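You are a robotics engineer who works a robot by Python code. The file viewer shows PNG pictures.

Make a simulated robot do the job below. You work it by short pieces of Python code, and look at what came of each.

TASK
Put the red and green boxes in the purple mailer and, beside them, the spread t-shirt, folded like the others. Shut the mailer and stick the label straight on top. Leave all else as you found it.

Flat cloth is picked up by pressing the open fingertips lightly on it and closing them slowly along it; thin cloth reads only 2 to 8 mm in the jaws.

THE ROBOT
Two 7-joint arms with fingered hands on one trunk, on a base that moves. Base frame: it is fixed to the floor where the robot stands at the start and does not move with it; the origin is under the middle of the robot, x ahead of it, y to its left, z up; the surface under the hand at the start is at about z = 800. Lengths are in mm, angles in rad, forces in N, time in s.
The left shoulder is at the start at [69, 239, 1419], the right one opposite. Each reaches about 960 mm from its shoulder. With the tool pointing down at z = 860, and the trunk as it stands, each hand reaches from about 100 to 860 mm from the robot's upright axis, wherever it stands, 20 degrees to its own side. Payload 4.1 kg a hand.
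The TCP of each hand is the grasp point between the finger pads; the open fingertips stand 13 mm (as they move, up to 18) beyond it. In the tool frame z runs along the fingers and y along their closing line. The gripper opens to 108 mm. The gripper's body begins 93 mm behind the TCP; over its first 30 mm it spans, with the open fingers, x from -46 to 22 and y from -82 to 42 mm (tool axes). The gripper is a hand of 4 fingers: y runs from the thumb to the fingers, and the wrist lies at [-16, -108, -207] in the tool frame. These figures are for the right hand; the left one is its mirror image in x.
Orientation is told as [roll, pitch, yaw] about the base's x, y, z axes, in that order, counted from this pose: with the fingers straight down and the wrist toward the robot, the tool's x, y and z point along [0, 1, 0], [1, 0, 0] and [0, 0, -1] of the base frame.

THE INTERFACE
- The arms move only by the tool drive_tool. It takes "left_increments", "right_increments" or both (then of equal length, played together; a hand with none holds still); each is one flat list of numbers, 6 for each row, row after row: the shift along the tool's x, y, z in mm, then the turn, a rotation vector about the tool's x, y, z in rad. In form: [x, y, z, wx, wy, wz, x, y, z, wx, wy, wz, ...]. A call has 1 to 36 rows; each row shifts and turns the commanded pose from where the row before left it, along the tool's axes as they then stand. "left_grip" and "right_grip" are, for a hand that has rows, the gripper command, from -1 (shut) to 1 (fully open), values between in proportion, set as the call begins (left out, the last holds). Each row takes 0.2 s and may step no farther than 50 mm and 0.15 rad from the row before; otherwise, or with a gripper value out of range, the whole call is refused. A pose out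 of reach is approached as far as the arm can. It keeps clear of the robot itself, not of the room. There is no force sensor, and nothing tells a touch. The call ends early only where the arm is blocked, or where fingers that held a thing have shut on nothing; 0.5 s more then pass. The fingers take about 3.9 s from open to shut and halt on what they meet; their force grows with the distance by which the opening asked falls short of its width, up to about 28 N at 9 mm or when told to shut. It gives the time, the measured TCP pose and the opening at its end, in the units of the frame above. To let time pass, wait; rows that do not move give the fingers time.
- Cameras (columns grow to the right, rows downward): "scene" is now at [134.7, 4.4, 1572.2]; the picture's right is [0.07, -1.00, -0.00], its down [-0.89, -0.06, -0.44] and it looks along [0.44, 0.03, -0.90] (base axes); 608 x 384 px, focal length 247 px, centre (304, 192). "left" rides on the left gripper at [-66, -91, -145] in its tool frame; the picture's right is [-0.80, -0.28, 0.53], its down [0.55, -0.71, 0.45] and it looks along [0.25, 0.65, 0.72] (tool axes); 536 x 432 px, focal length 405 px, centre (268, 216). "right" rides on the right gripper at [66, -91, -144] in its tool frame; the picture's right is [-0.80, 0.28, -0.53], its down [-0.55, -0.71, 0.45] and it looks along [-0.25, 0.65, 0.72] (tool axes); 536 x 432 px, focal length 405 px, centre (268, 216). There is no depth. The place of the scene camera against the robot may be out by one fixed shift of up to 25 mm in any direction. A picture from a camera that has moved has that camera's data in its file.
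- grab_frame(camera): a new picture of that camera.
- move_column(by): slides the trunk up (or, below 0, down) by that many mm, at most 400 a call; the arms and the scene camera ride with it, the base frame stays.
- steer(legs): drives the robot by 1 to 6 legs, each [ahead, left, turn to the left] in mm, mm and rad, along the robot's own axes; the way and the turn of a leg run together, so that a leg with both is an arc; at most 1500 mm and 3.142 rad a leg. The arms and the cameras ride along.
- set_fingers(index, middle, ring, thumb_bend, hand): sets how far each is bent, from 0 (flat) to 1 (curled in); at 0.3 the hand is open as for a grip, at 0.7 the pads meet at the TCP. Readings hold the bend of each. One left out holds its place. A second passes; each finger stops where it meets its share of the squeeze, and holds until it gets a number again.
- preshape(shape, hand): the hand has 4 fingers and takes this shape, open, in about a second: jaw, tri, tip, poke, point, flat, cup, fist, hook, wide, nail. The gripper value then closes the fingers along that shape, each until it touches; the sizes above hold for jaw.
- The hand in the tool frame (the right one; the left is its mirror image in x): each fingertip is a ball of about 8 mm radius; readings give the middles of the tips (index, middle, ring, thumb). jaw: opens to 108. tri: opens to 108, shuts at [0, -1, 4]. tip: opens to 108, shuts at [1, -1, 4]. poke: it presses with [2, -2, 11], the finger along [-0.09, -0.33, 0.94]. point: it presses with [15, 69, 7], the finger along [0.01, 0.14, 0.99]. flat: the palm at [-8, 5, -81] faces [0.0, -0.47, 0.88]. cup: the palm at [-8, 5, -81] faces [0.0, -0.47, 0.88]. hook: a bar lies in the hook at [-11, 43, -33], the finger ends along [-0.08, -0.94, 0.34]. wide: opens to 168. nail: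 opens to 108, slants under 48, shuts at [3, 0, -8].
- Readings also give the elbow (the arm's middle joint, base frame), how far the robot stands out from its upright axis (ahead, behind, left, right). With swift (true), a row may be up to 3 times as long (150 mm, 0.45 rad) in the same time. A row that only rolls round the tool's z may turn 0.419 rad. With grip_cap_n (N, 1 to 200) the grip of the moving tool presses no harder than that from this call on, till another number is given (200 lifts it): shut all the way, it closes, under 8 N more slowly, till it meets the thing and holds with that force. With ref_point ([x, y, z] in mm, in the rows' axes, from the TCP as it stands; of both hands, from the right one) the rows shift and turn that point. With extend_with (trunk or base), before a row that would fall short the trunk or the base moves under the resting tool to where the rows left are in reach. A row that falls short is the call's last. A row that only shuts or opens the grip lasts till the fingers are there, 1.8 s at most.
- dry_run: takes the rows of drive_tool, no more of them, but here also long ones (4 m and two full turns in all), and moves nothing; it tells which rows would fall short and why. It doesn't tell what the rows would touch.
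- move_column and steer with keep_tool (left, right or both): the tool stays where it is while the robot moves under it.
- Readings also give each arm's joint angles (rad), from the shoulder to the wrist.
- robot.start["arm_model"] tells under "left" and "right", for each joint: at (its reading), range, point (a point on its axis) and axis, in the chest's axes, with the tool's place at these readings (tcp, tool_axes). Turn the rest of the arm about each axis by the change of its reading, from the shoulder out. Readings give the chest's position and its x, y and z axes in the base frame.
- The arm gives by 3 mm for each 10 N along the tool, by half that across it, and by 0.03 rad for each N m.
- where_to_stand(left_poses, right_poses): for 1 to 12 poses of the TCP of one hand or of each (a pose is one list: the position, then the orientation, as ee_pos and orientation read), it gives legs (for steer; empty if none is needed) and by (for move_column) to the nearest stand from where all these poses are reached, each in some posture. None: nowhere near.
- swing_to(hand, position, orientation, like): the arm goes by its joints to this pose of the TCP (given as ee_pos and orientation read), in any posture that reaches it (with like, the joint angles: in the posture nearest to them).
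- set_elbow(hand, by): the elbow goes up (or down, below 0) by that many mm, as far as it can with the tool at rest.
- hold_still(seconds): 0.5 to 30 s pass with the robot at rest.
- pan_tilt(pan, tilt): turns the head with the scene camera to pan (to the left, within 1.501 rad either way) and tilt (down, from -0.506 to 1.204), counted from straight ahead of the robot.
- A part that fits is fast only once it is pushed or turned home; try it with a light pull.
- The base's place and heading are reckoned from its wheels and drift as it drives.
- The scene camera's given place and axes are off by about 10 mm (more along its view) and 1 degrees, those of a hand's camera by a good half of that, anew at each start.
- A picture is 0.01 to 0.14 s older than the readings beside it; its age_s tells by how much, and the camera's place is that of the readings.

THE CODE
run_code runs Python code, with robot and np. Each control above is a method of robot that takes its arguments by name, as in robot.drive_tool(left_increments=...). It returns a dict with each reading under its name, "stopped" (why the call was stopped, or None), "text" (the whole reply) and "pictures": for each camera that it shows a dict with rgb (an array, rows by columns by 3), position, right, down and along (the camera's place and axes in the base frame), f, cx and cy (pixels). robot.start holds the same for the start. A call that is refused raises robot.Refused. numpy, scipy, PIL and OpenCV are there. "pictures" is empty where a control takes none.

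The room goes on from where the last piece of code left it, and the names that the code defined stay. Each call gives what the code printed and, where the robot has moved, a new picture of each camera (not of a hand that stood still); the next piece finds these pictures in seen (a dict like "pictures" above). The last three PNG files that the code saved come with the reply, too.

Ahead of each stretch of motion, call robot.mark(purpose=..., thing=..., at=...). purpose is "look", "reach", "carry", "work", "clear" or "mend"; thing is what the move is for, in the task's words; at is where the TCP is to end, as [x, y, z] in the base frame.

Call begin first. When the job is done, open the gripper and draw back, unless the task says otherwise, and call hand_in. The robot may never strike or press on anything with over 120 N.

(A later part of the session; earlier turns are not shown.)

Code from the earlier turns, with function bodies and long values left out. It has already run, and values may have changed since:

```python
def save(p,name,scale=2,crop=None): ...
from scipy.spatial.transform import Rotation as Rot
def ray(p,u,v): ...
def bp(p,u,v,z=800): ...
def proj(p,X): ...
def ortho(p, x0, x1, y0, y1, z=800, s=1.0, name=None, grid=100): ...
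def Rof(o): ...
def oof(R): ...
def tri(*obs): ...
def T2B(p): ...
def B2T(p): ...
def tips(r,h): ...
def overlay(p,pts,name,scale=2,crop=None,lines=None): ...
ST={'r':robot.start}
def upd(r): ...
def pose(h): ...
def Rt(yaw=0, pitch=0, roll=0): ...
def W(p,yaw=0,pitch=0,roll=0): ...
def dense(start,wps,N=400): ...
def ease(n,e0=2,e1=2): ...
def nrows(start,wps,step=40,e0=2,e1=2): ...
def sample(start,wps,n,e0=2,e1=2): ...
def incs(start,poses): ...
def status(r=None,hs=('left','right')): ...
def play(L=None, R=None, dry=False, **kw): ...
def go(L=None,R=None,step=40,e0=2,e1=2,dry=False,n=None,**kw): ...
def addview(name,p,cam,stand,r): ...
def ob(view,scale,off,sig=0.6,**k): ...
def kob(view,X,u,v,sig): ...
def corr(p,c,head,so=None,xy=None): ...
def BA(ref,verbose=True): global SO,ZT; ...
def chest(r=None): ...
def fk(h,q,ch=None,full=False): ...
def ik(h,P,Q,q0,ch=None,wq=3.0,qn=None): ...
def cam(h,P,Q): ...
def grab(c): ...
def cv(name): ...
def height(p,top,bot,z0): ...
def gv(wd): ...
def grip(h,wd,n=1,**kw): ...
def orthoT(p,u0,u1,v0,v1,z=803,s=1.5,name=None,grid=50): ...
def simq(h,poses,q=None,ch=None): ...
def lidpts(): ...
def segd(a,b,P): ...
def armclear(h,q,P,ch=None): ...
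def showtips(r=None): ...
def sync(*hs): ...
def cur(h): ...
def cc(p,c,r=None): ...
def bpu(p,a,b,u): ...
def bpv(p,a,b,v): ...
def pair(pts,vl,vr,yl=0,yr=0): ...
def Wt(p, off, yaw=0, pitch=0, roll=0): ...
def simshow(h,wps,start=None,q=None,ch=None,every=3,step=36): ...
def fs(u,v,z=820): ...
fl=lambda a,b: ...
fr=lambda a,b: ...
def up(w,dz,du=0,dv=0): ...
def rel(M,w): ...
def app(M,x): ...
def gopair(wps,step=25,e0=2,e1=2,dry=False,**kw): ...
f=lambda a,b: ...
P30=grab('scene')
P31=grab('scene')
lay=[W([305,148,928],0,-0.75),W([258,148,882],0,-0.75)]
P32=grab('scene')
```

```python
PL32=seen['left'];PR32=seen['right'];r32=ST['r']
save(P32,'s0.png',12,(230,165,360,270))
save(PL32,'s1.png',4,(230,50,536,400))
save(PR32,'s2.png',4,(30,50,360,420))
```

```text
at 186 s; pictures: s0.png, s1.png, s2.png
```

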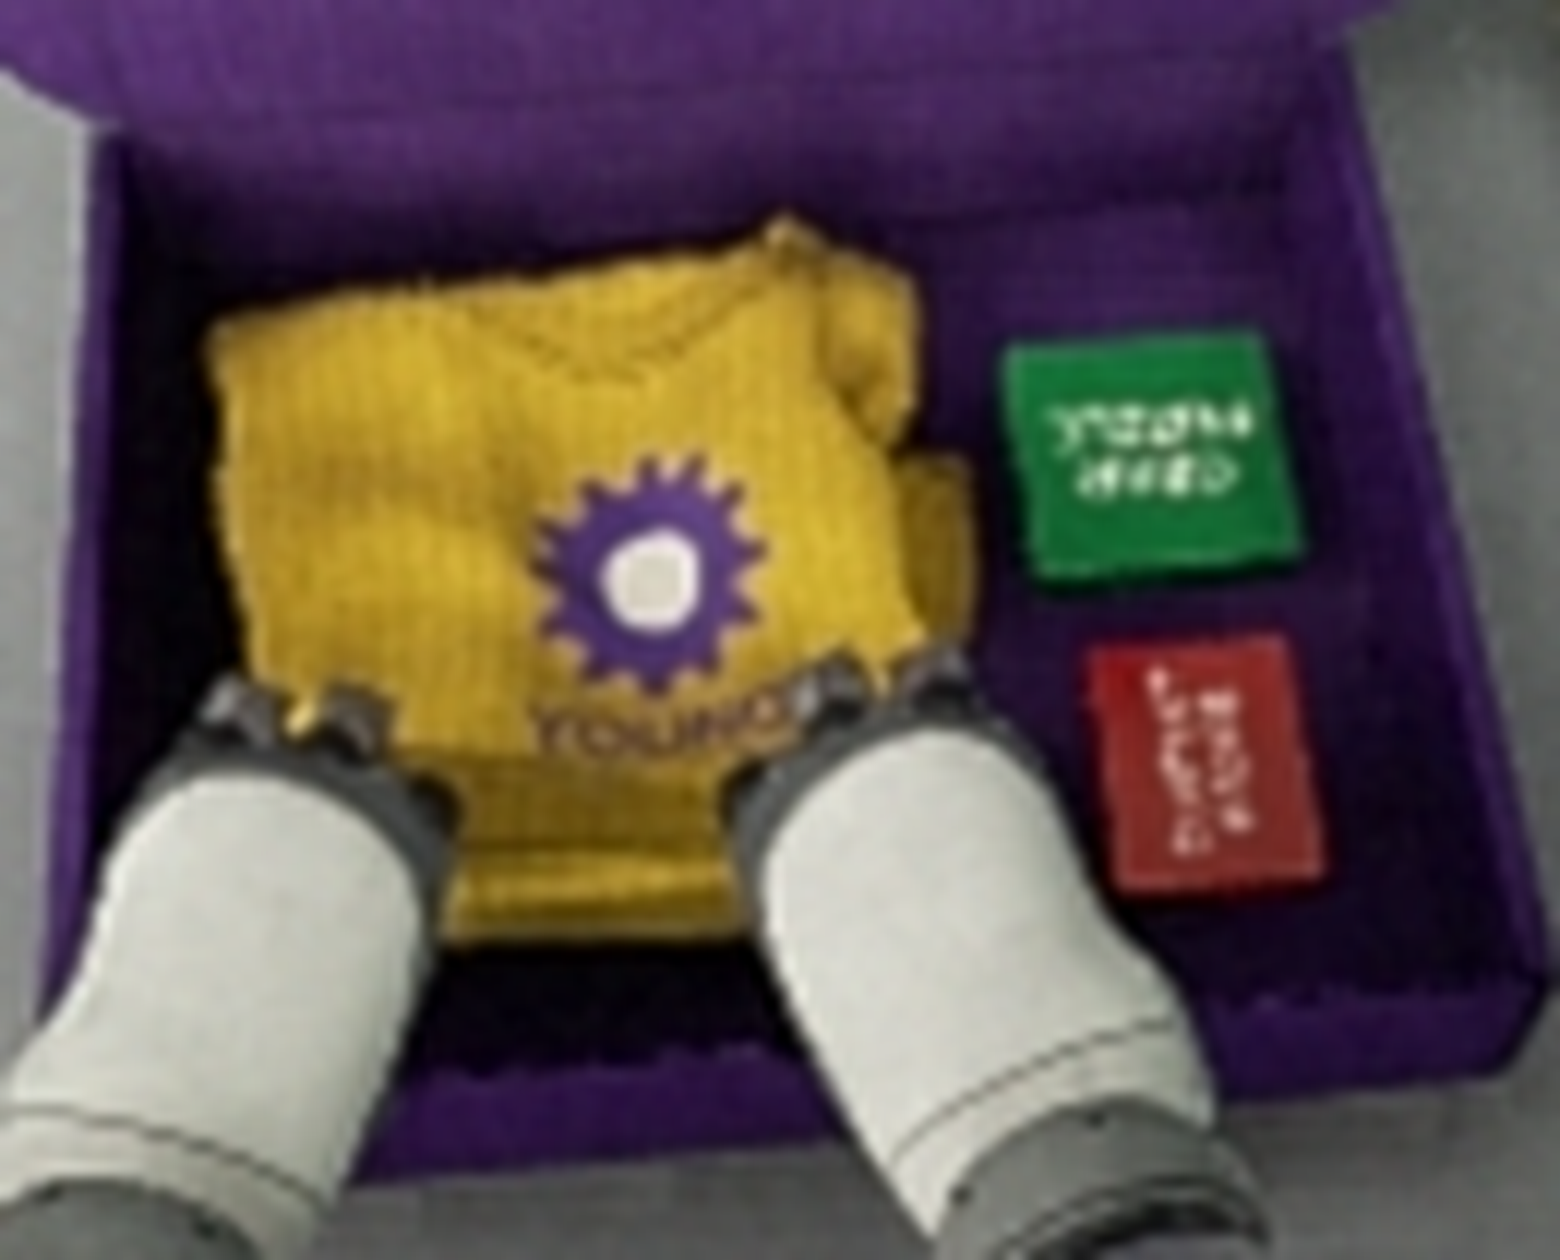

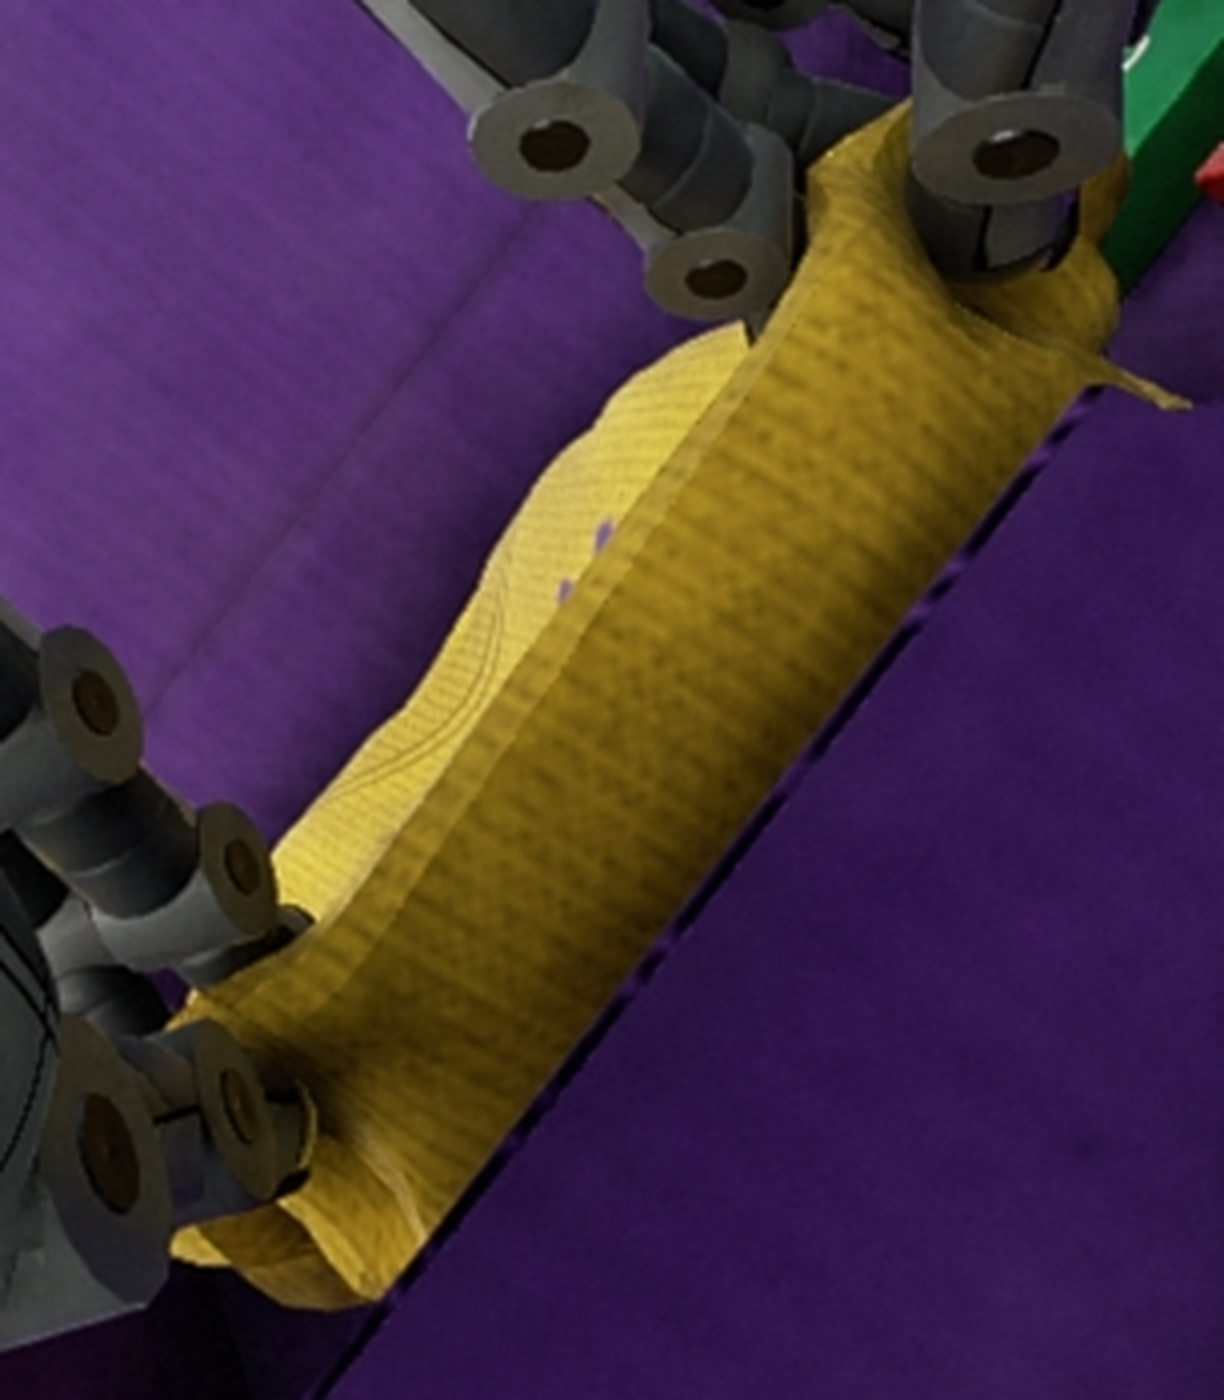

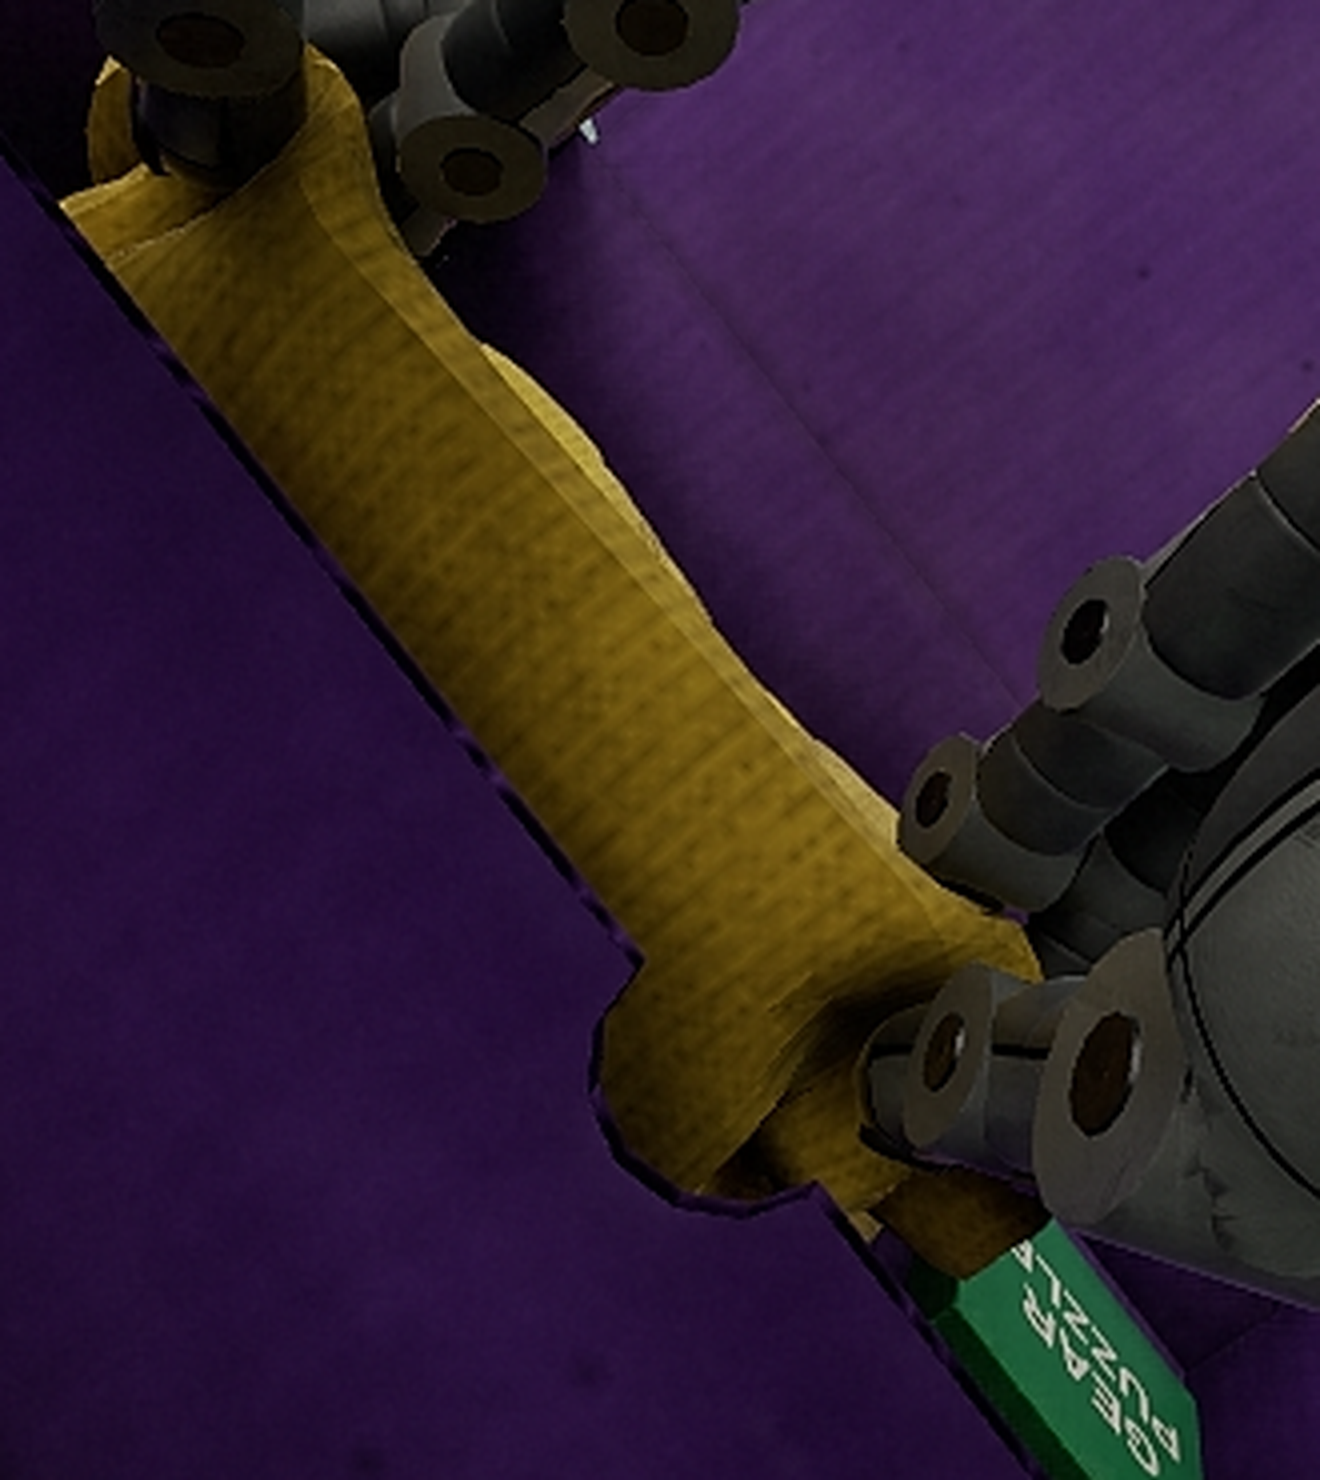

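```python
cs,cl,cr=cc(P32,'scene',r32),cc(PL32,'left',r32),cc(PR32,'right',r32)
fs=lambda a,b:(cs,a/12+230,b/12+165); fl=lambda a,b:(cl,a/4+230,b/4+50); fr=lambda a,b:(cr,a/4+30,b/4+50)
for n,o in dict(neck=(fs(610,380),fl(478,690)),tooth=(fs(690,460),fl(607,522)),tooth2=(fs(650,462),fl(566,582))).items():
    X,e=tri(*o); print(n,B2T(X),e)
for z in (808,830,850): print(z,[B2T(bp(*fs(a,b),z))[:2] for a,b in [(785,215),(600,268),(210,335),(915,280),(968,457)]])
print('notch',[bpu(*fr(a,b),203) for a,b in [(640,962),(812,1188),(615,1150),(0,152)]])
```

```text
neck [415.1 145.1 831.5] [0.2, 0.9]
tooth [375.7 116.5 845.6] [2.5, 11.4]
tooth2 [377.9 128.5 843.7] [2.2, 9.6]
808 [array([484.7,  91.2]), array([469.9, 148.1]), array([455.6, 264. ]), array([457.7,  54. ]), array([395.1,  44.6])]
830 [array([469.3,  92. ]), array([455. , 147.2]), array([441.1, 259.7]), array([443.1,  55.8]), array([382.3,  46.7])]
850 [array([455.4,  92.6]), array([441.4, 146.3]), array([427.9, 255.7]), array([429.9,  57.5]), array([370.8,  48.7])]
notch [array([203. , 116. , 874.5]), array([203. ,  93.7, 874.3]), array([203. , 105.3, 863.2]), array([203. , 196.5, 873.6])]
at 186 s; pictures: none, as the robot has not moved
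```

```python
r=gopair([W([246,148,893],0,-0.72)],n=3) if False else gopair([W([246,148,893],0,-0.72)],step=10,e0=1,e1=1)
robot.mark(purpose="clear",thing="folded t-shirt",at=T2B([215,60,960]).tolist())
r=grip(['left','right'],24); status()
def sh(h,d,dyaw=0):
    p,R=cur(h); return (p+T2B(d),Rot.from_euler('z',dyaw).as_matrix()@R)
Lw=[sh('left',[-26,4,16]),W([225,235,965],-0.3,-0.25)]
Rw=[sh('right',[-26,-4,16]),W([225,62,965],0.3,-0.25)]
r=go(Lw,Rw,step=24,e0=2,e1=2); status()
P33=grab('scene'); orthoT(cc(P33,'scene'),160,520,-100,320,825,3,'s0.png');
```

```text
t 188.5 stopped None base [-140.9, 161.3, -0.264] chest z 1418.9
left T [247.1 210.2 894.1] rpy [0.302, -0.567, -0.467] w 26.3 elb [  46.7  566.  1135. ] q [0.436, 0.682, -1.731, 1.803, -0.988, -1.311, 1.747]
right T [245.   87.3 890.8] rpy [-0.3, -0.557, 0.466] w 24.8 elb [-200.  -180.9 1050. ] q [-0.283, 0.225, -0.824, 1.696, -1.346, -0.552, 1.196]
t 191.4 stopped None base [-140.9, 161.3, -0.264] chest z 1419.0
left T [224.8 235.3 964.5] rpy [-0.003, -0.257, -0.297] w 25.9 elb [  56.2  625.6 1197. ] q [0.503, 0.895, -1.648, 2.255, -0.511, -1.257, 1.649]
right T [224.9  61.8 965.4] rpy [0.003, -0.25, 0.303] w 24.5 elb [-170.3 -205.9 1050. ] q [-0.202, 0.291, -0.88, 2.203, -0.454, -1.091, 0.623]
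at 191 s; pictures: scene, right, left, s0.png
```

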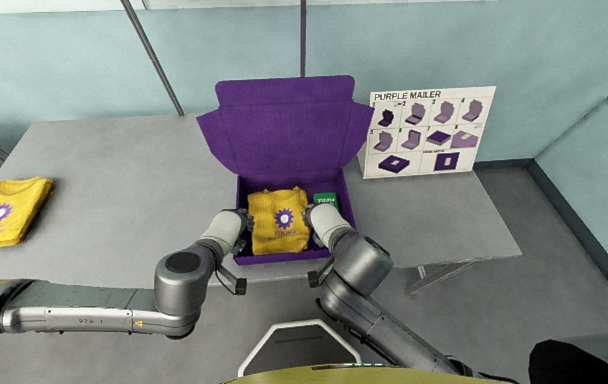

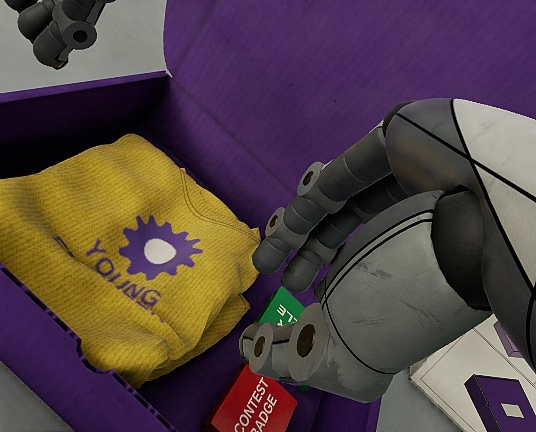

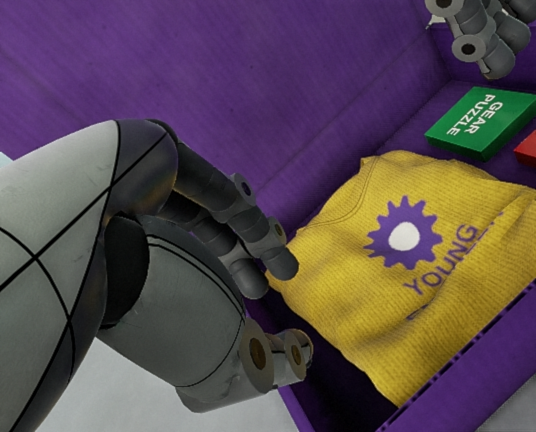

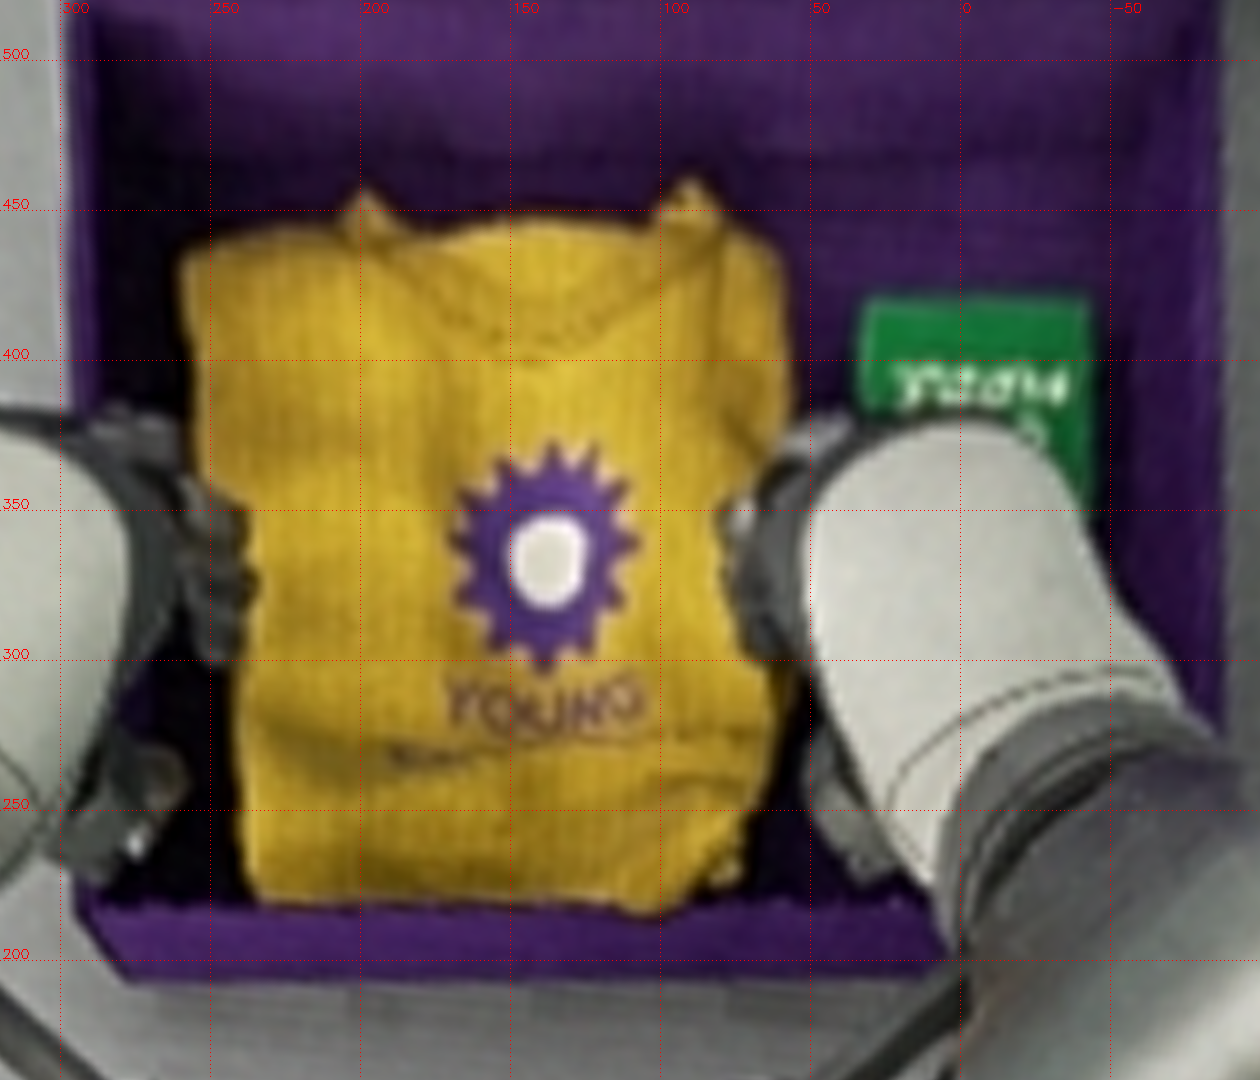

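```python
PL33=seen['left'];PR33=seen['right'];r33=ST['r']
save(PL33,'s1.png',5,(260,110,536,432))
save(PR33,'s2.png',5,(0,110,290,432))
save(P33,'s0.png',12,(230,165,360,270))
```

```text
at 191 s; pictures: s1.png, s2.png, s0.png
```

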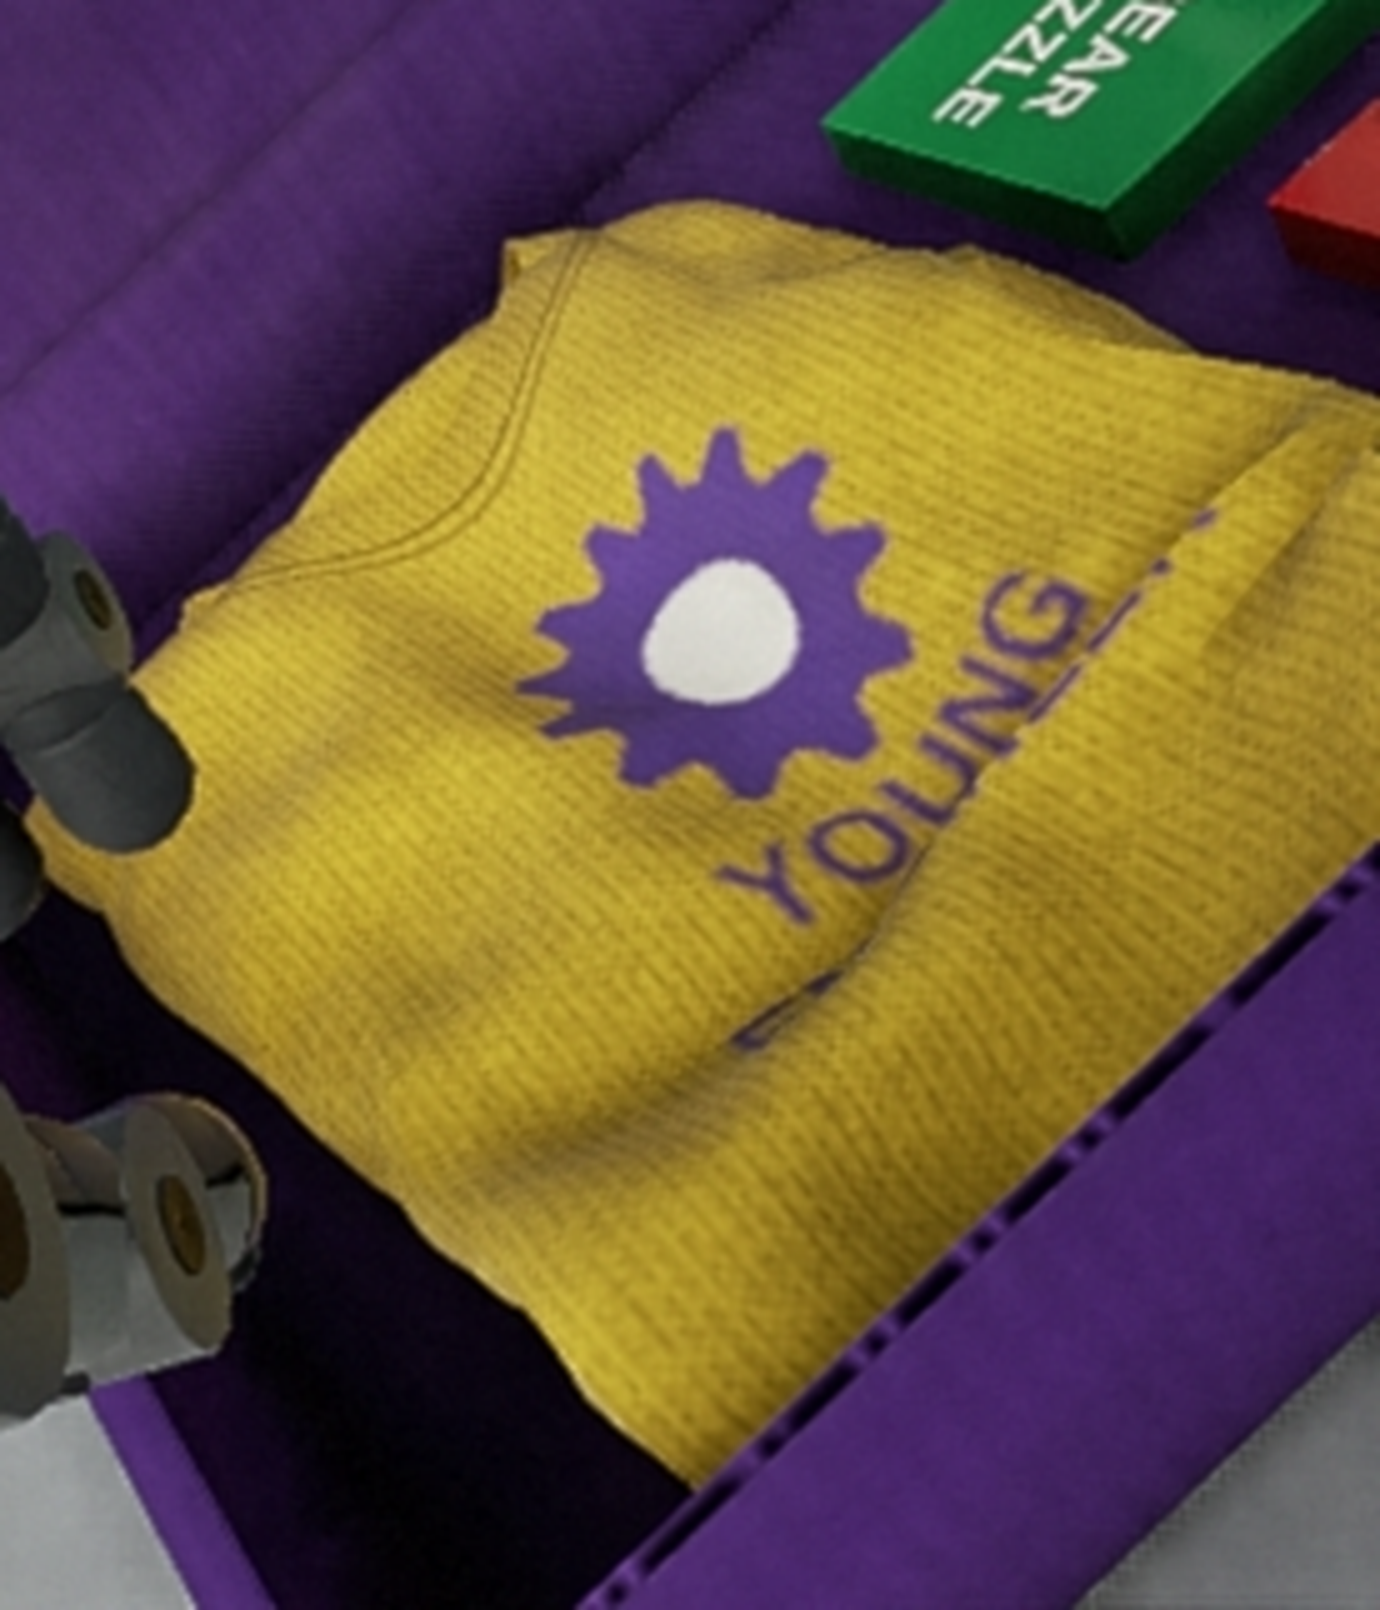

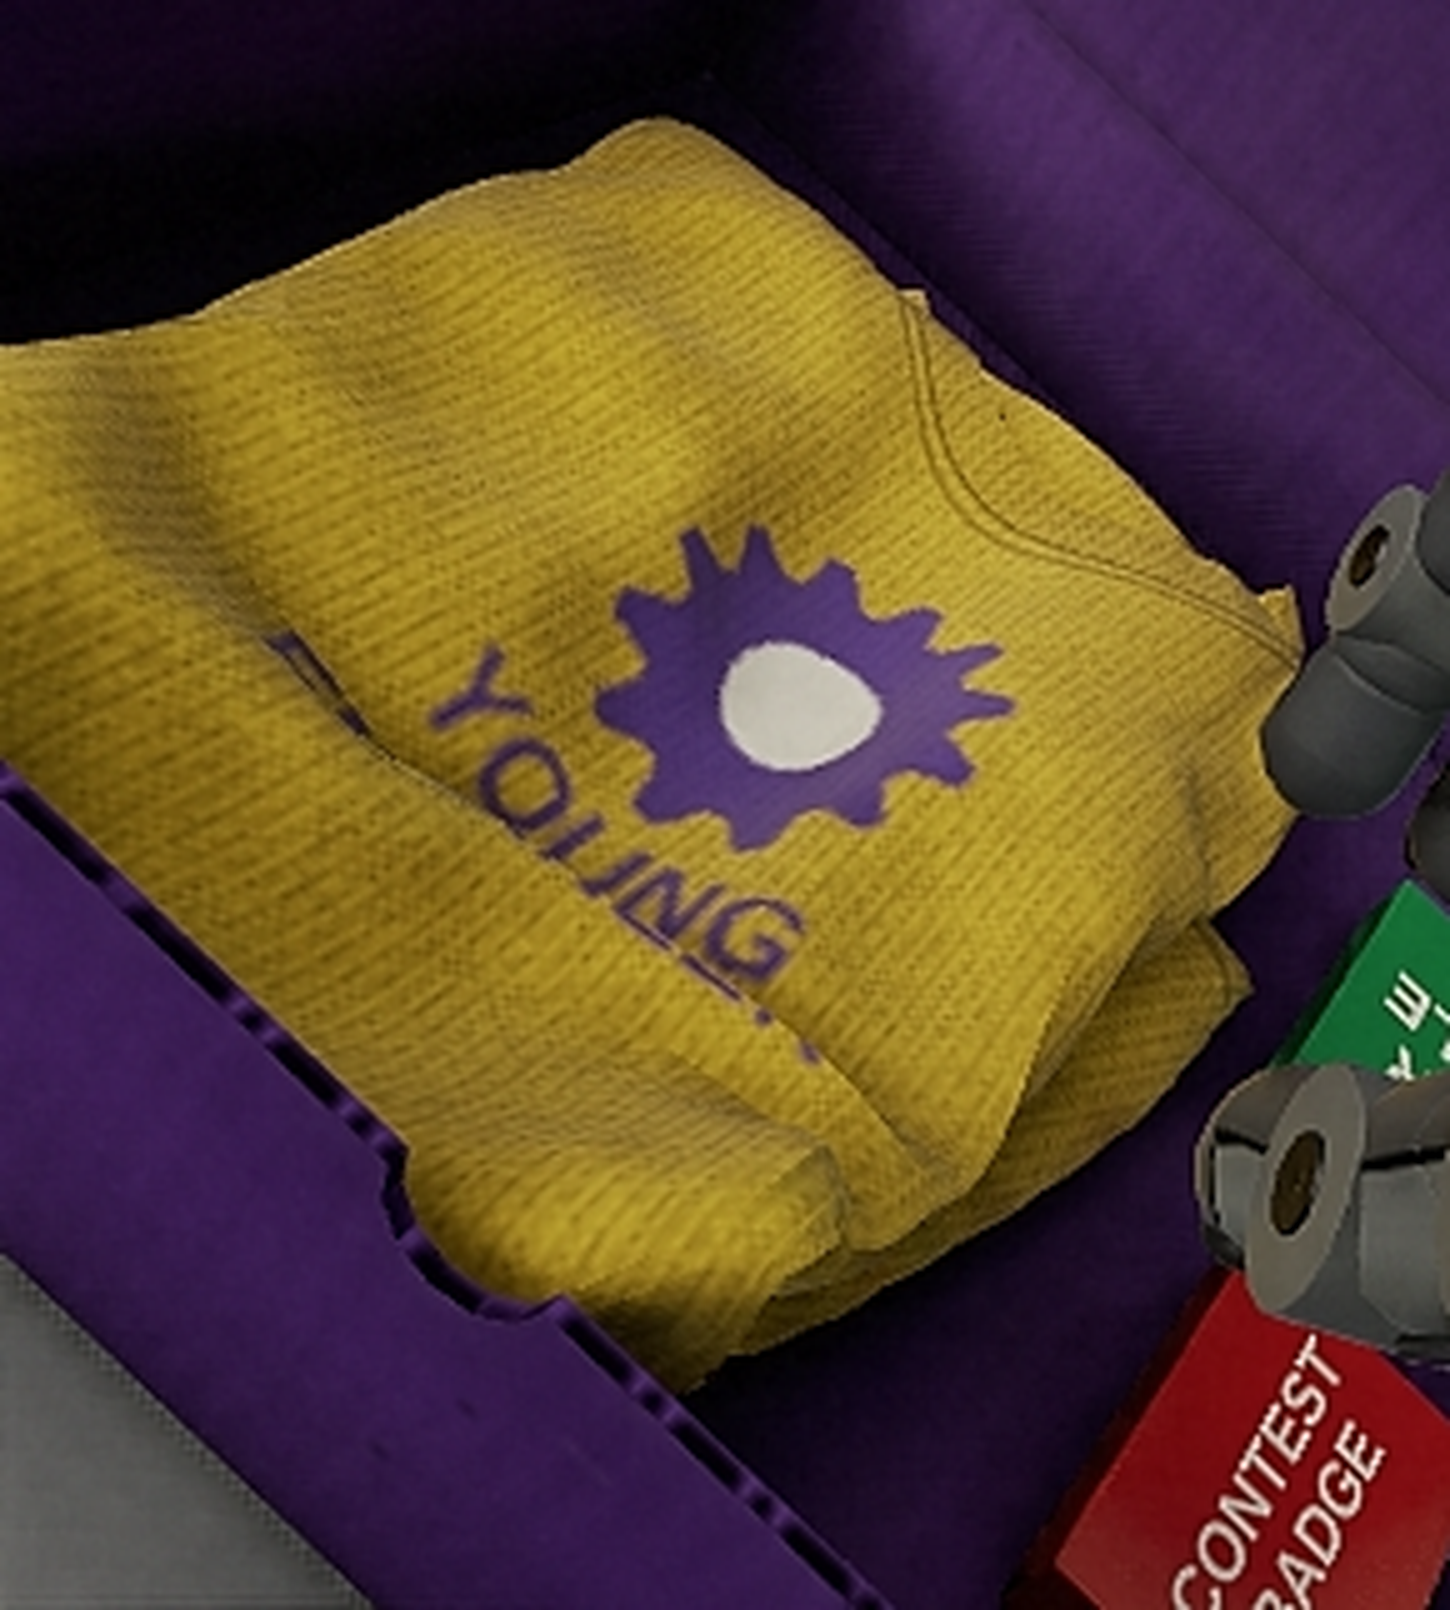

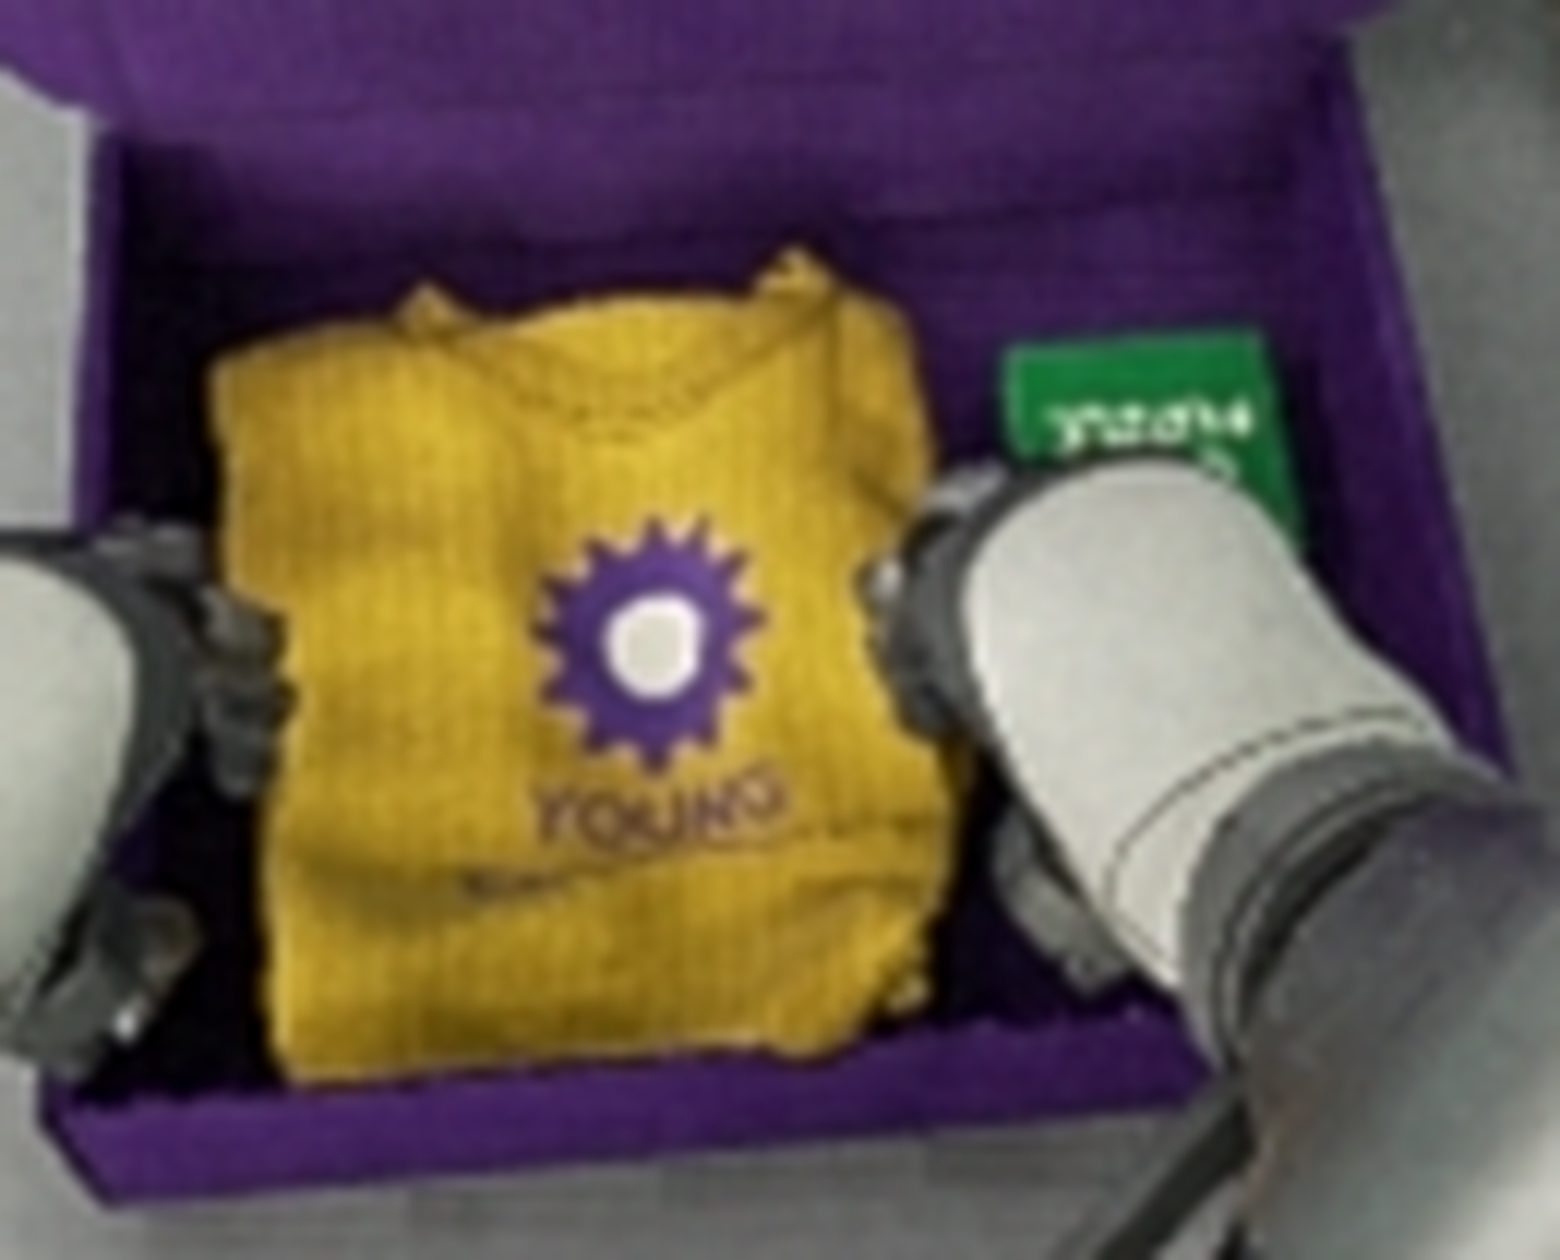

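```python
cs,cl,cr=cc(P33,'scene',r33),cc(PL33,'left',r33),cc(PR33,'right',r33)
fs=lambda a,b:(cs,a/12+230,b/12+165); fl=lambda a,b:(cl,a/5+260,b/5+110); fr=lambda a,b:(cr,a/5,b/5+110)
for n,o in dict(gear=(fs(653,645),fl(722,632),fr(797,706)),Y=(fl(803,921),fr(436,726),fs(548,840)),E=(fl(738,1043),fr(283,635),fs(465,888)),Rr=(fl(1207,516),fr(812,1057)),G=(fl(1085,600),fr(778,978)),neck=(fl(465,520),fr(1010,545),fs(620,425)),colR=(fl(506,240),fr(1290,588),fs(797,248)),colL=(fl(185,600),fr(918,290),fs(428,285)),shL=(fl(25,820),fr(655,118),fs(213,370)),gFL=(fl(822,127),fr(1408,882),fs(1005,348)),lump=(fl(1372,450),fr(820,1150),fs(905,880))).items():
    X,e=tri(*o); print(n,B2T(X),e)
print('rim R',[bpu(*fr(a,b),203) for a,b in [(0,762),(405,1148),(560,1297),(890,1608)]])
print('rim L',[bpu(*fl(a,b),203) for a,b in [(578,1606),(1378,842)]])
print('bottom R',[B2T(bp(*fr(a,b),801)) for a,b in [(0,1252),(372,1608)]],'bottom L',[B2T(bp(*fl(a,b),801)) for a,b in [(1075,1608),(1378,1312)]])
print('left wall',[B2T(bp(*fl(a,b),875)) for a,b in [(88,1388),(195,1608),(140,1378),(275,1608)]])
```

```text
gear [334.1 137.5 823.6] [0.1, 0.6, 0.8]
Y [279.7 167.8 824.6] [0.6, 1.4, 0.2]
E [265.3 188.4 833.9] [0.8, 2.8, 0.5]
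Rr [264.6  92.6 849.1] [1.4, 1.4]
G [282.2 104.7 832.5] [2.5, 2.5]
neck [412.4 142.7 815.8] [2.9, 5.0, 0.9]
colR [458.9  90.1 827.6] [0.5, 0.3, 0.2]
colL [464.2 199.  813. ] [0.4, 0.5, 0.1]
shL [435.2 259.  819.7] [1.8, 1.5, 0.4]
gFL [426.6  30.  815.2] [0.5, 1.0, 0.2]
lump [245.2  81.1 862.1] [1.7, 4.5, 1.0]
rim R [array([203. , 173.3, 874.9]), array([203. , 115.5, 875.4]), array([203. ,  93.3, 875.5]), array([203. ,  46.8, 876.3])]
rim L [array([203. , 248. , 870.2]), array([203. , 129.6, 870.9])]
bottom R [array([201.2, 147.3, 801. ]), array([201.5,  84.5, 801. ])] bottom L [array([199. , 209.8, 801. ]), array([199.7, 157.5, 801. ])]
left wall [array([265.6, 284.3, 875. ]), array([231.1, 284.8, 875. ]), array([260.9, 277.3, 875. ]), array([224. , 276.2, 875. ])]
at 191 s; pictures: none, as the robot has not moved
```

```python
sync()
robot.mark(purpose="work",thing="folded t-shirt",at=T2B([352,165,824]).tolist())
Lw=[W([315,178,895],-0.35,-0.05),W([333,168,855],-0.35,0.0),W([334,167,824],-0.35,0.0)]
Rw=[W([228,20,955],0.8,-0.15),W([236,15,935],1.3,-0.1)]
r=go(Lw,Rw,step=24,e0=2,e1=3,left_grip=gv(72),right_grip=gv(100)); status(); showtips()
r=go([W([353,167,824],-0.35,0.0)],None,n=4,e0=1,e1=1); status()
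P34=grab('scene'); orthoT(cc(P34,'scene'),160,520,-100,320,825,3,'s0.png');
```

```text
t 195.8 stopped None base [-140.9, 161.3, -0.264] chest z 1419.3
left T [333.8 166.6 824.8] rpy [0.003, 0.007, -0.355] w 71.6 elb [ 140.9  514.2 1168. ] q [0.695, 0.574, -1.63, 1.66, -0.026, -0.935, 1.534]
right T [235.9  14.9 935.5] rpy [0.0, -0.098, 1.298] w 101.2 elb [  33.9 -396.3 1191. ] q [0.375, 0.915, -1.121, 2.197, 0.733, -0.726, -0.049]
left tips [[372.6, 142.7, 820.4], [378.4, 160.6, 819.9], [384.1, 176.1, 823.8], [294.2, 187.1, 822.9]] tool [[-8.9, 44.7, 4.1], [9.9, 44.0, 4.6], [26.4, 43.9, 0.8], [5.5, -44.2, 2.2]]
right tips [[242.8, 72.8, 937.7], [260.2, 67.4, 936.7], [278.9, 62.3, 941.6], [227.6, -42.9, 927.0]] tool [[9.0, 57.6, 3.5], [-9.3, 57.0, 4.4], [-28.6, 57.6, -0.5], [-7.6, -58.4, 2.8]]
t 197.1 stopped None base [-140.9, 161.3, -0.264] chest z 1419.3
left T [352.4 166.2 823.7] rpy [0.003, 0.009, -0.355] w 60.5 elb [ 147.9  507.8 1171. ] q [0.714, 0.56, -1.618, 1.613, 0.009, -0.901, 1.513]
right T [236.1  15.1 935.7] rpy [-0.0, -0.098, 1.296] w 101.2 elb [  33.9 -396.3 1191. ] q [0.375, 0.913, -1.121, 2.197, 0.733, -0.728, -0.049]
at 197 s; pictures: scene, right, left, s0.png
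```

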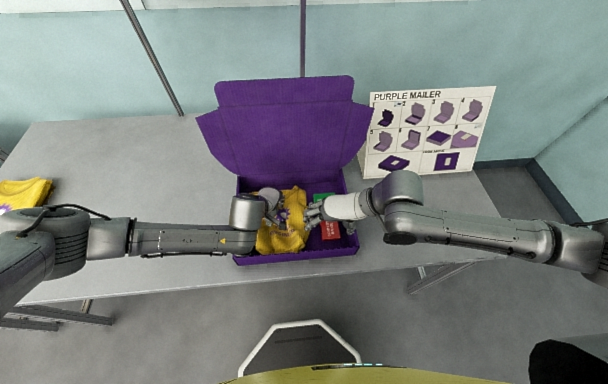

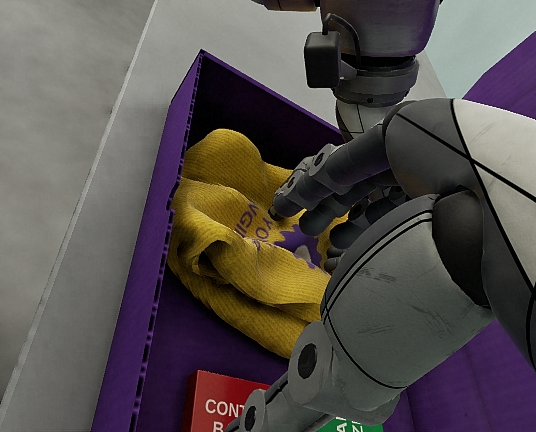

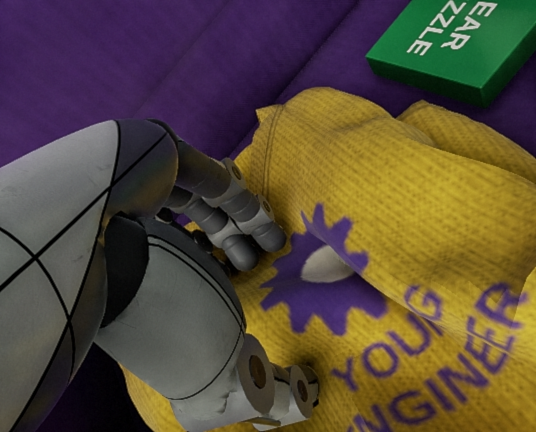

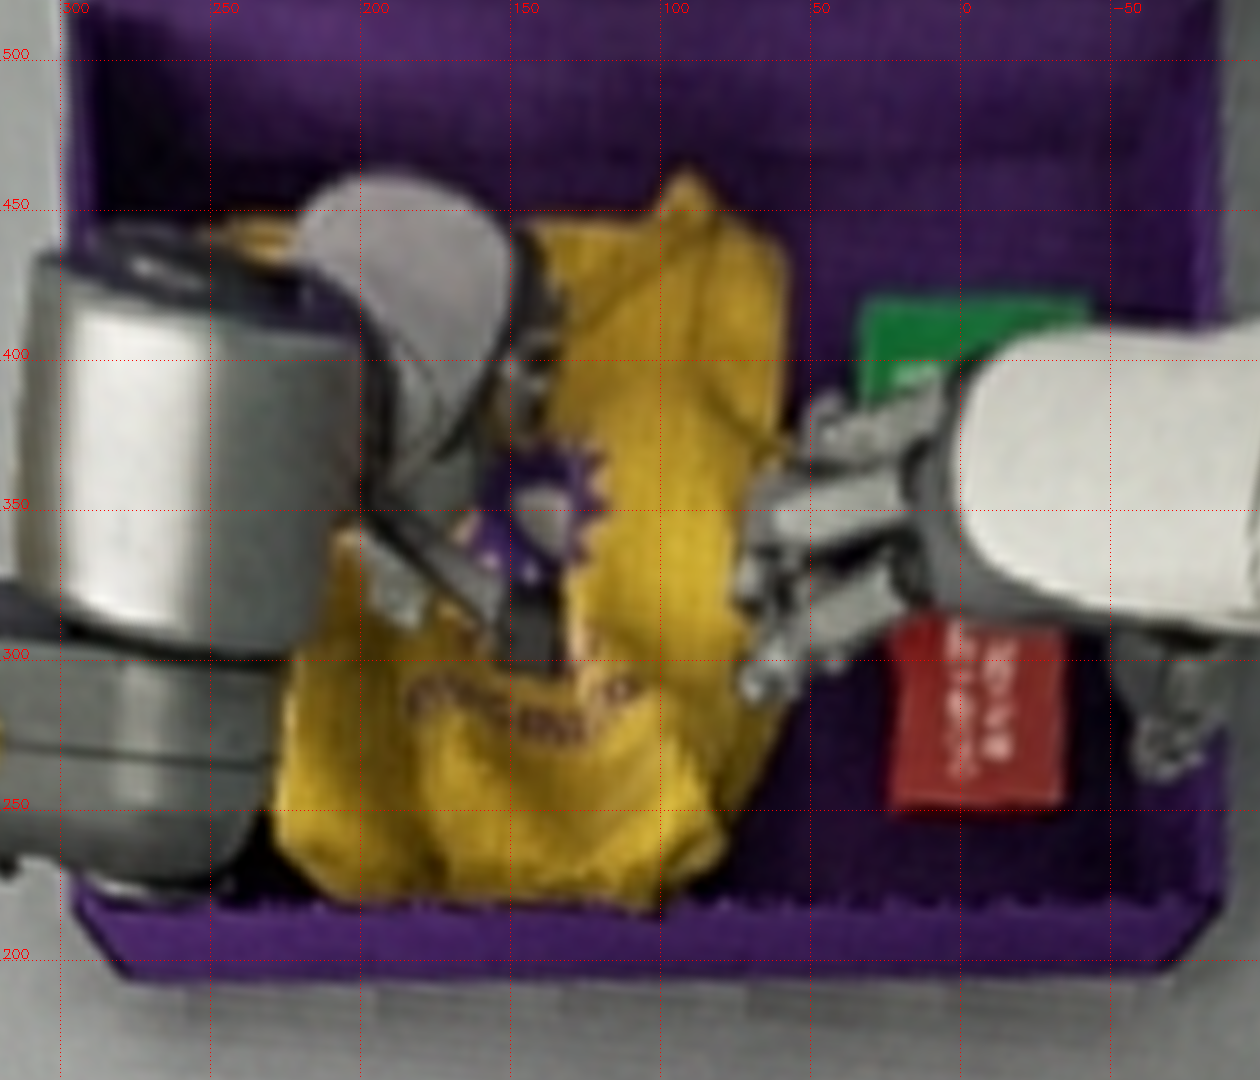

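```python
r=go([W([350,172,860],-0.4,0.0),W([285,270,930],-1.0,-0.1),W([250,300,935],-1.3,-0.1)],None,step=28,e0=2,e1=2,left_grip=gv(100)); status()
P35=grab('scene');PL35=grab('left');PR35=grab('right');r35=ST['r']; orthoT(cc(P35,'scene'),160,520,-100,320,825,3,'s0.png');
save(PL35,'s1.png',3); save(PR35,'s2.png',4,(100,30,420,400))
```

```text
t 200.3 stopped None base [-140.9, 161.3, -0.264] chest z 1419.6
left T [250.2 299.8 936. ] rpy [-0.004, -0.096, -1.304] w 98.6 elb [ 120.2  664.1 1347. ] q [0.946, 1.154, -1.918, 1.981, -0.122, -0.058, 1.011]
right T [236.2  16.  935.7] rpy [-0.0, -0.098, 1.296] w 101.2 elb [  33.9 -396.3 1192. ] q [0.375, 0.913, -1.122, 2.197, 0.733, -0.726, -0.049]
at 200 s; pictures: scene, left, s0.png, s1.png, s2.png
```

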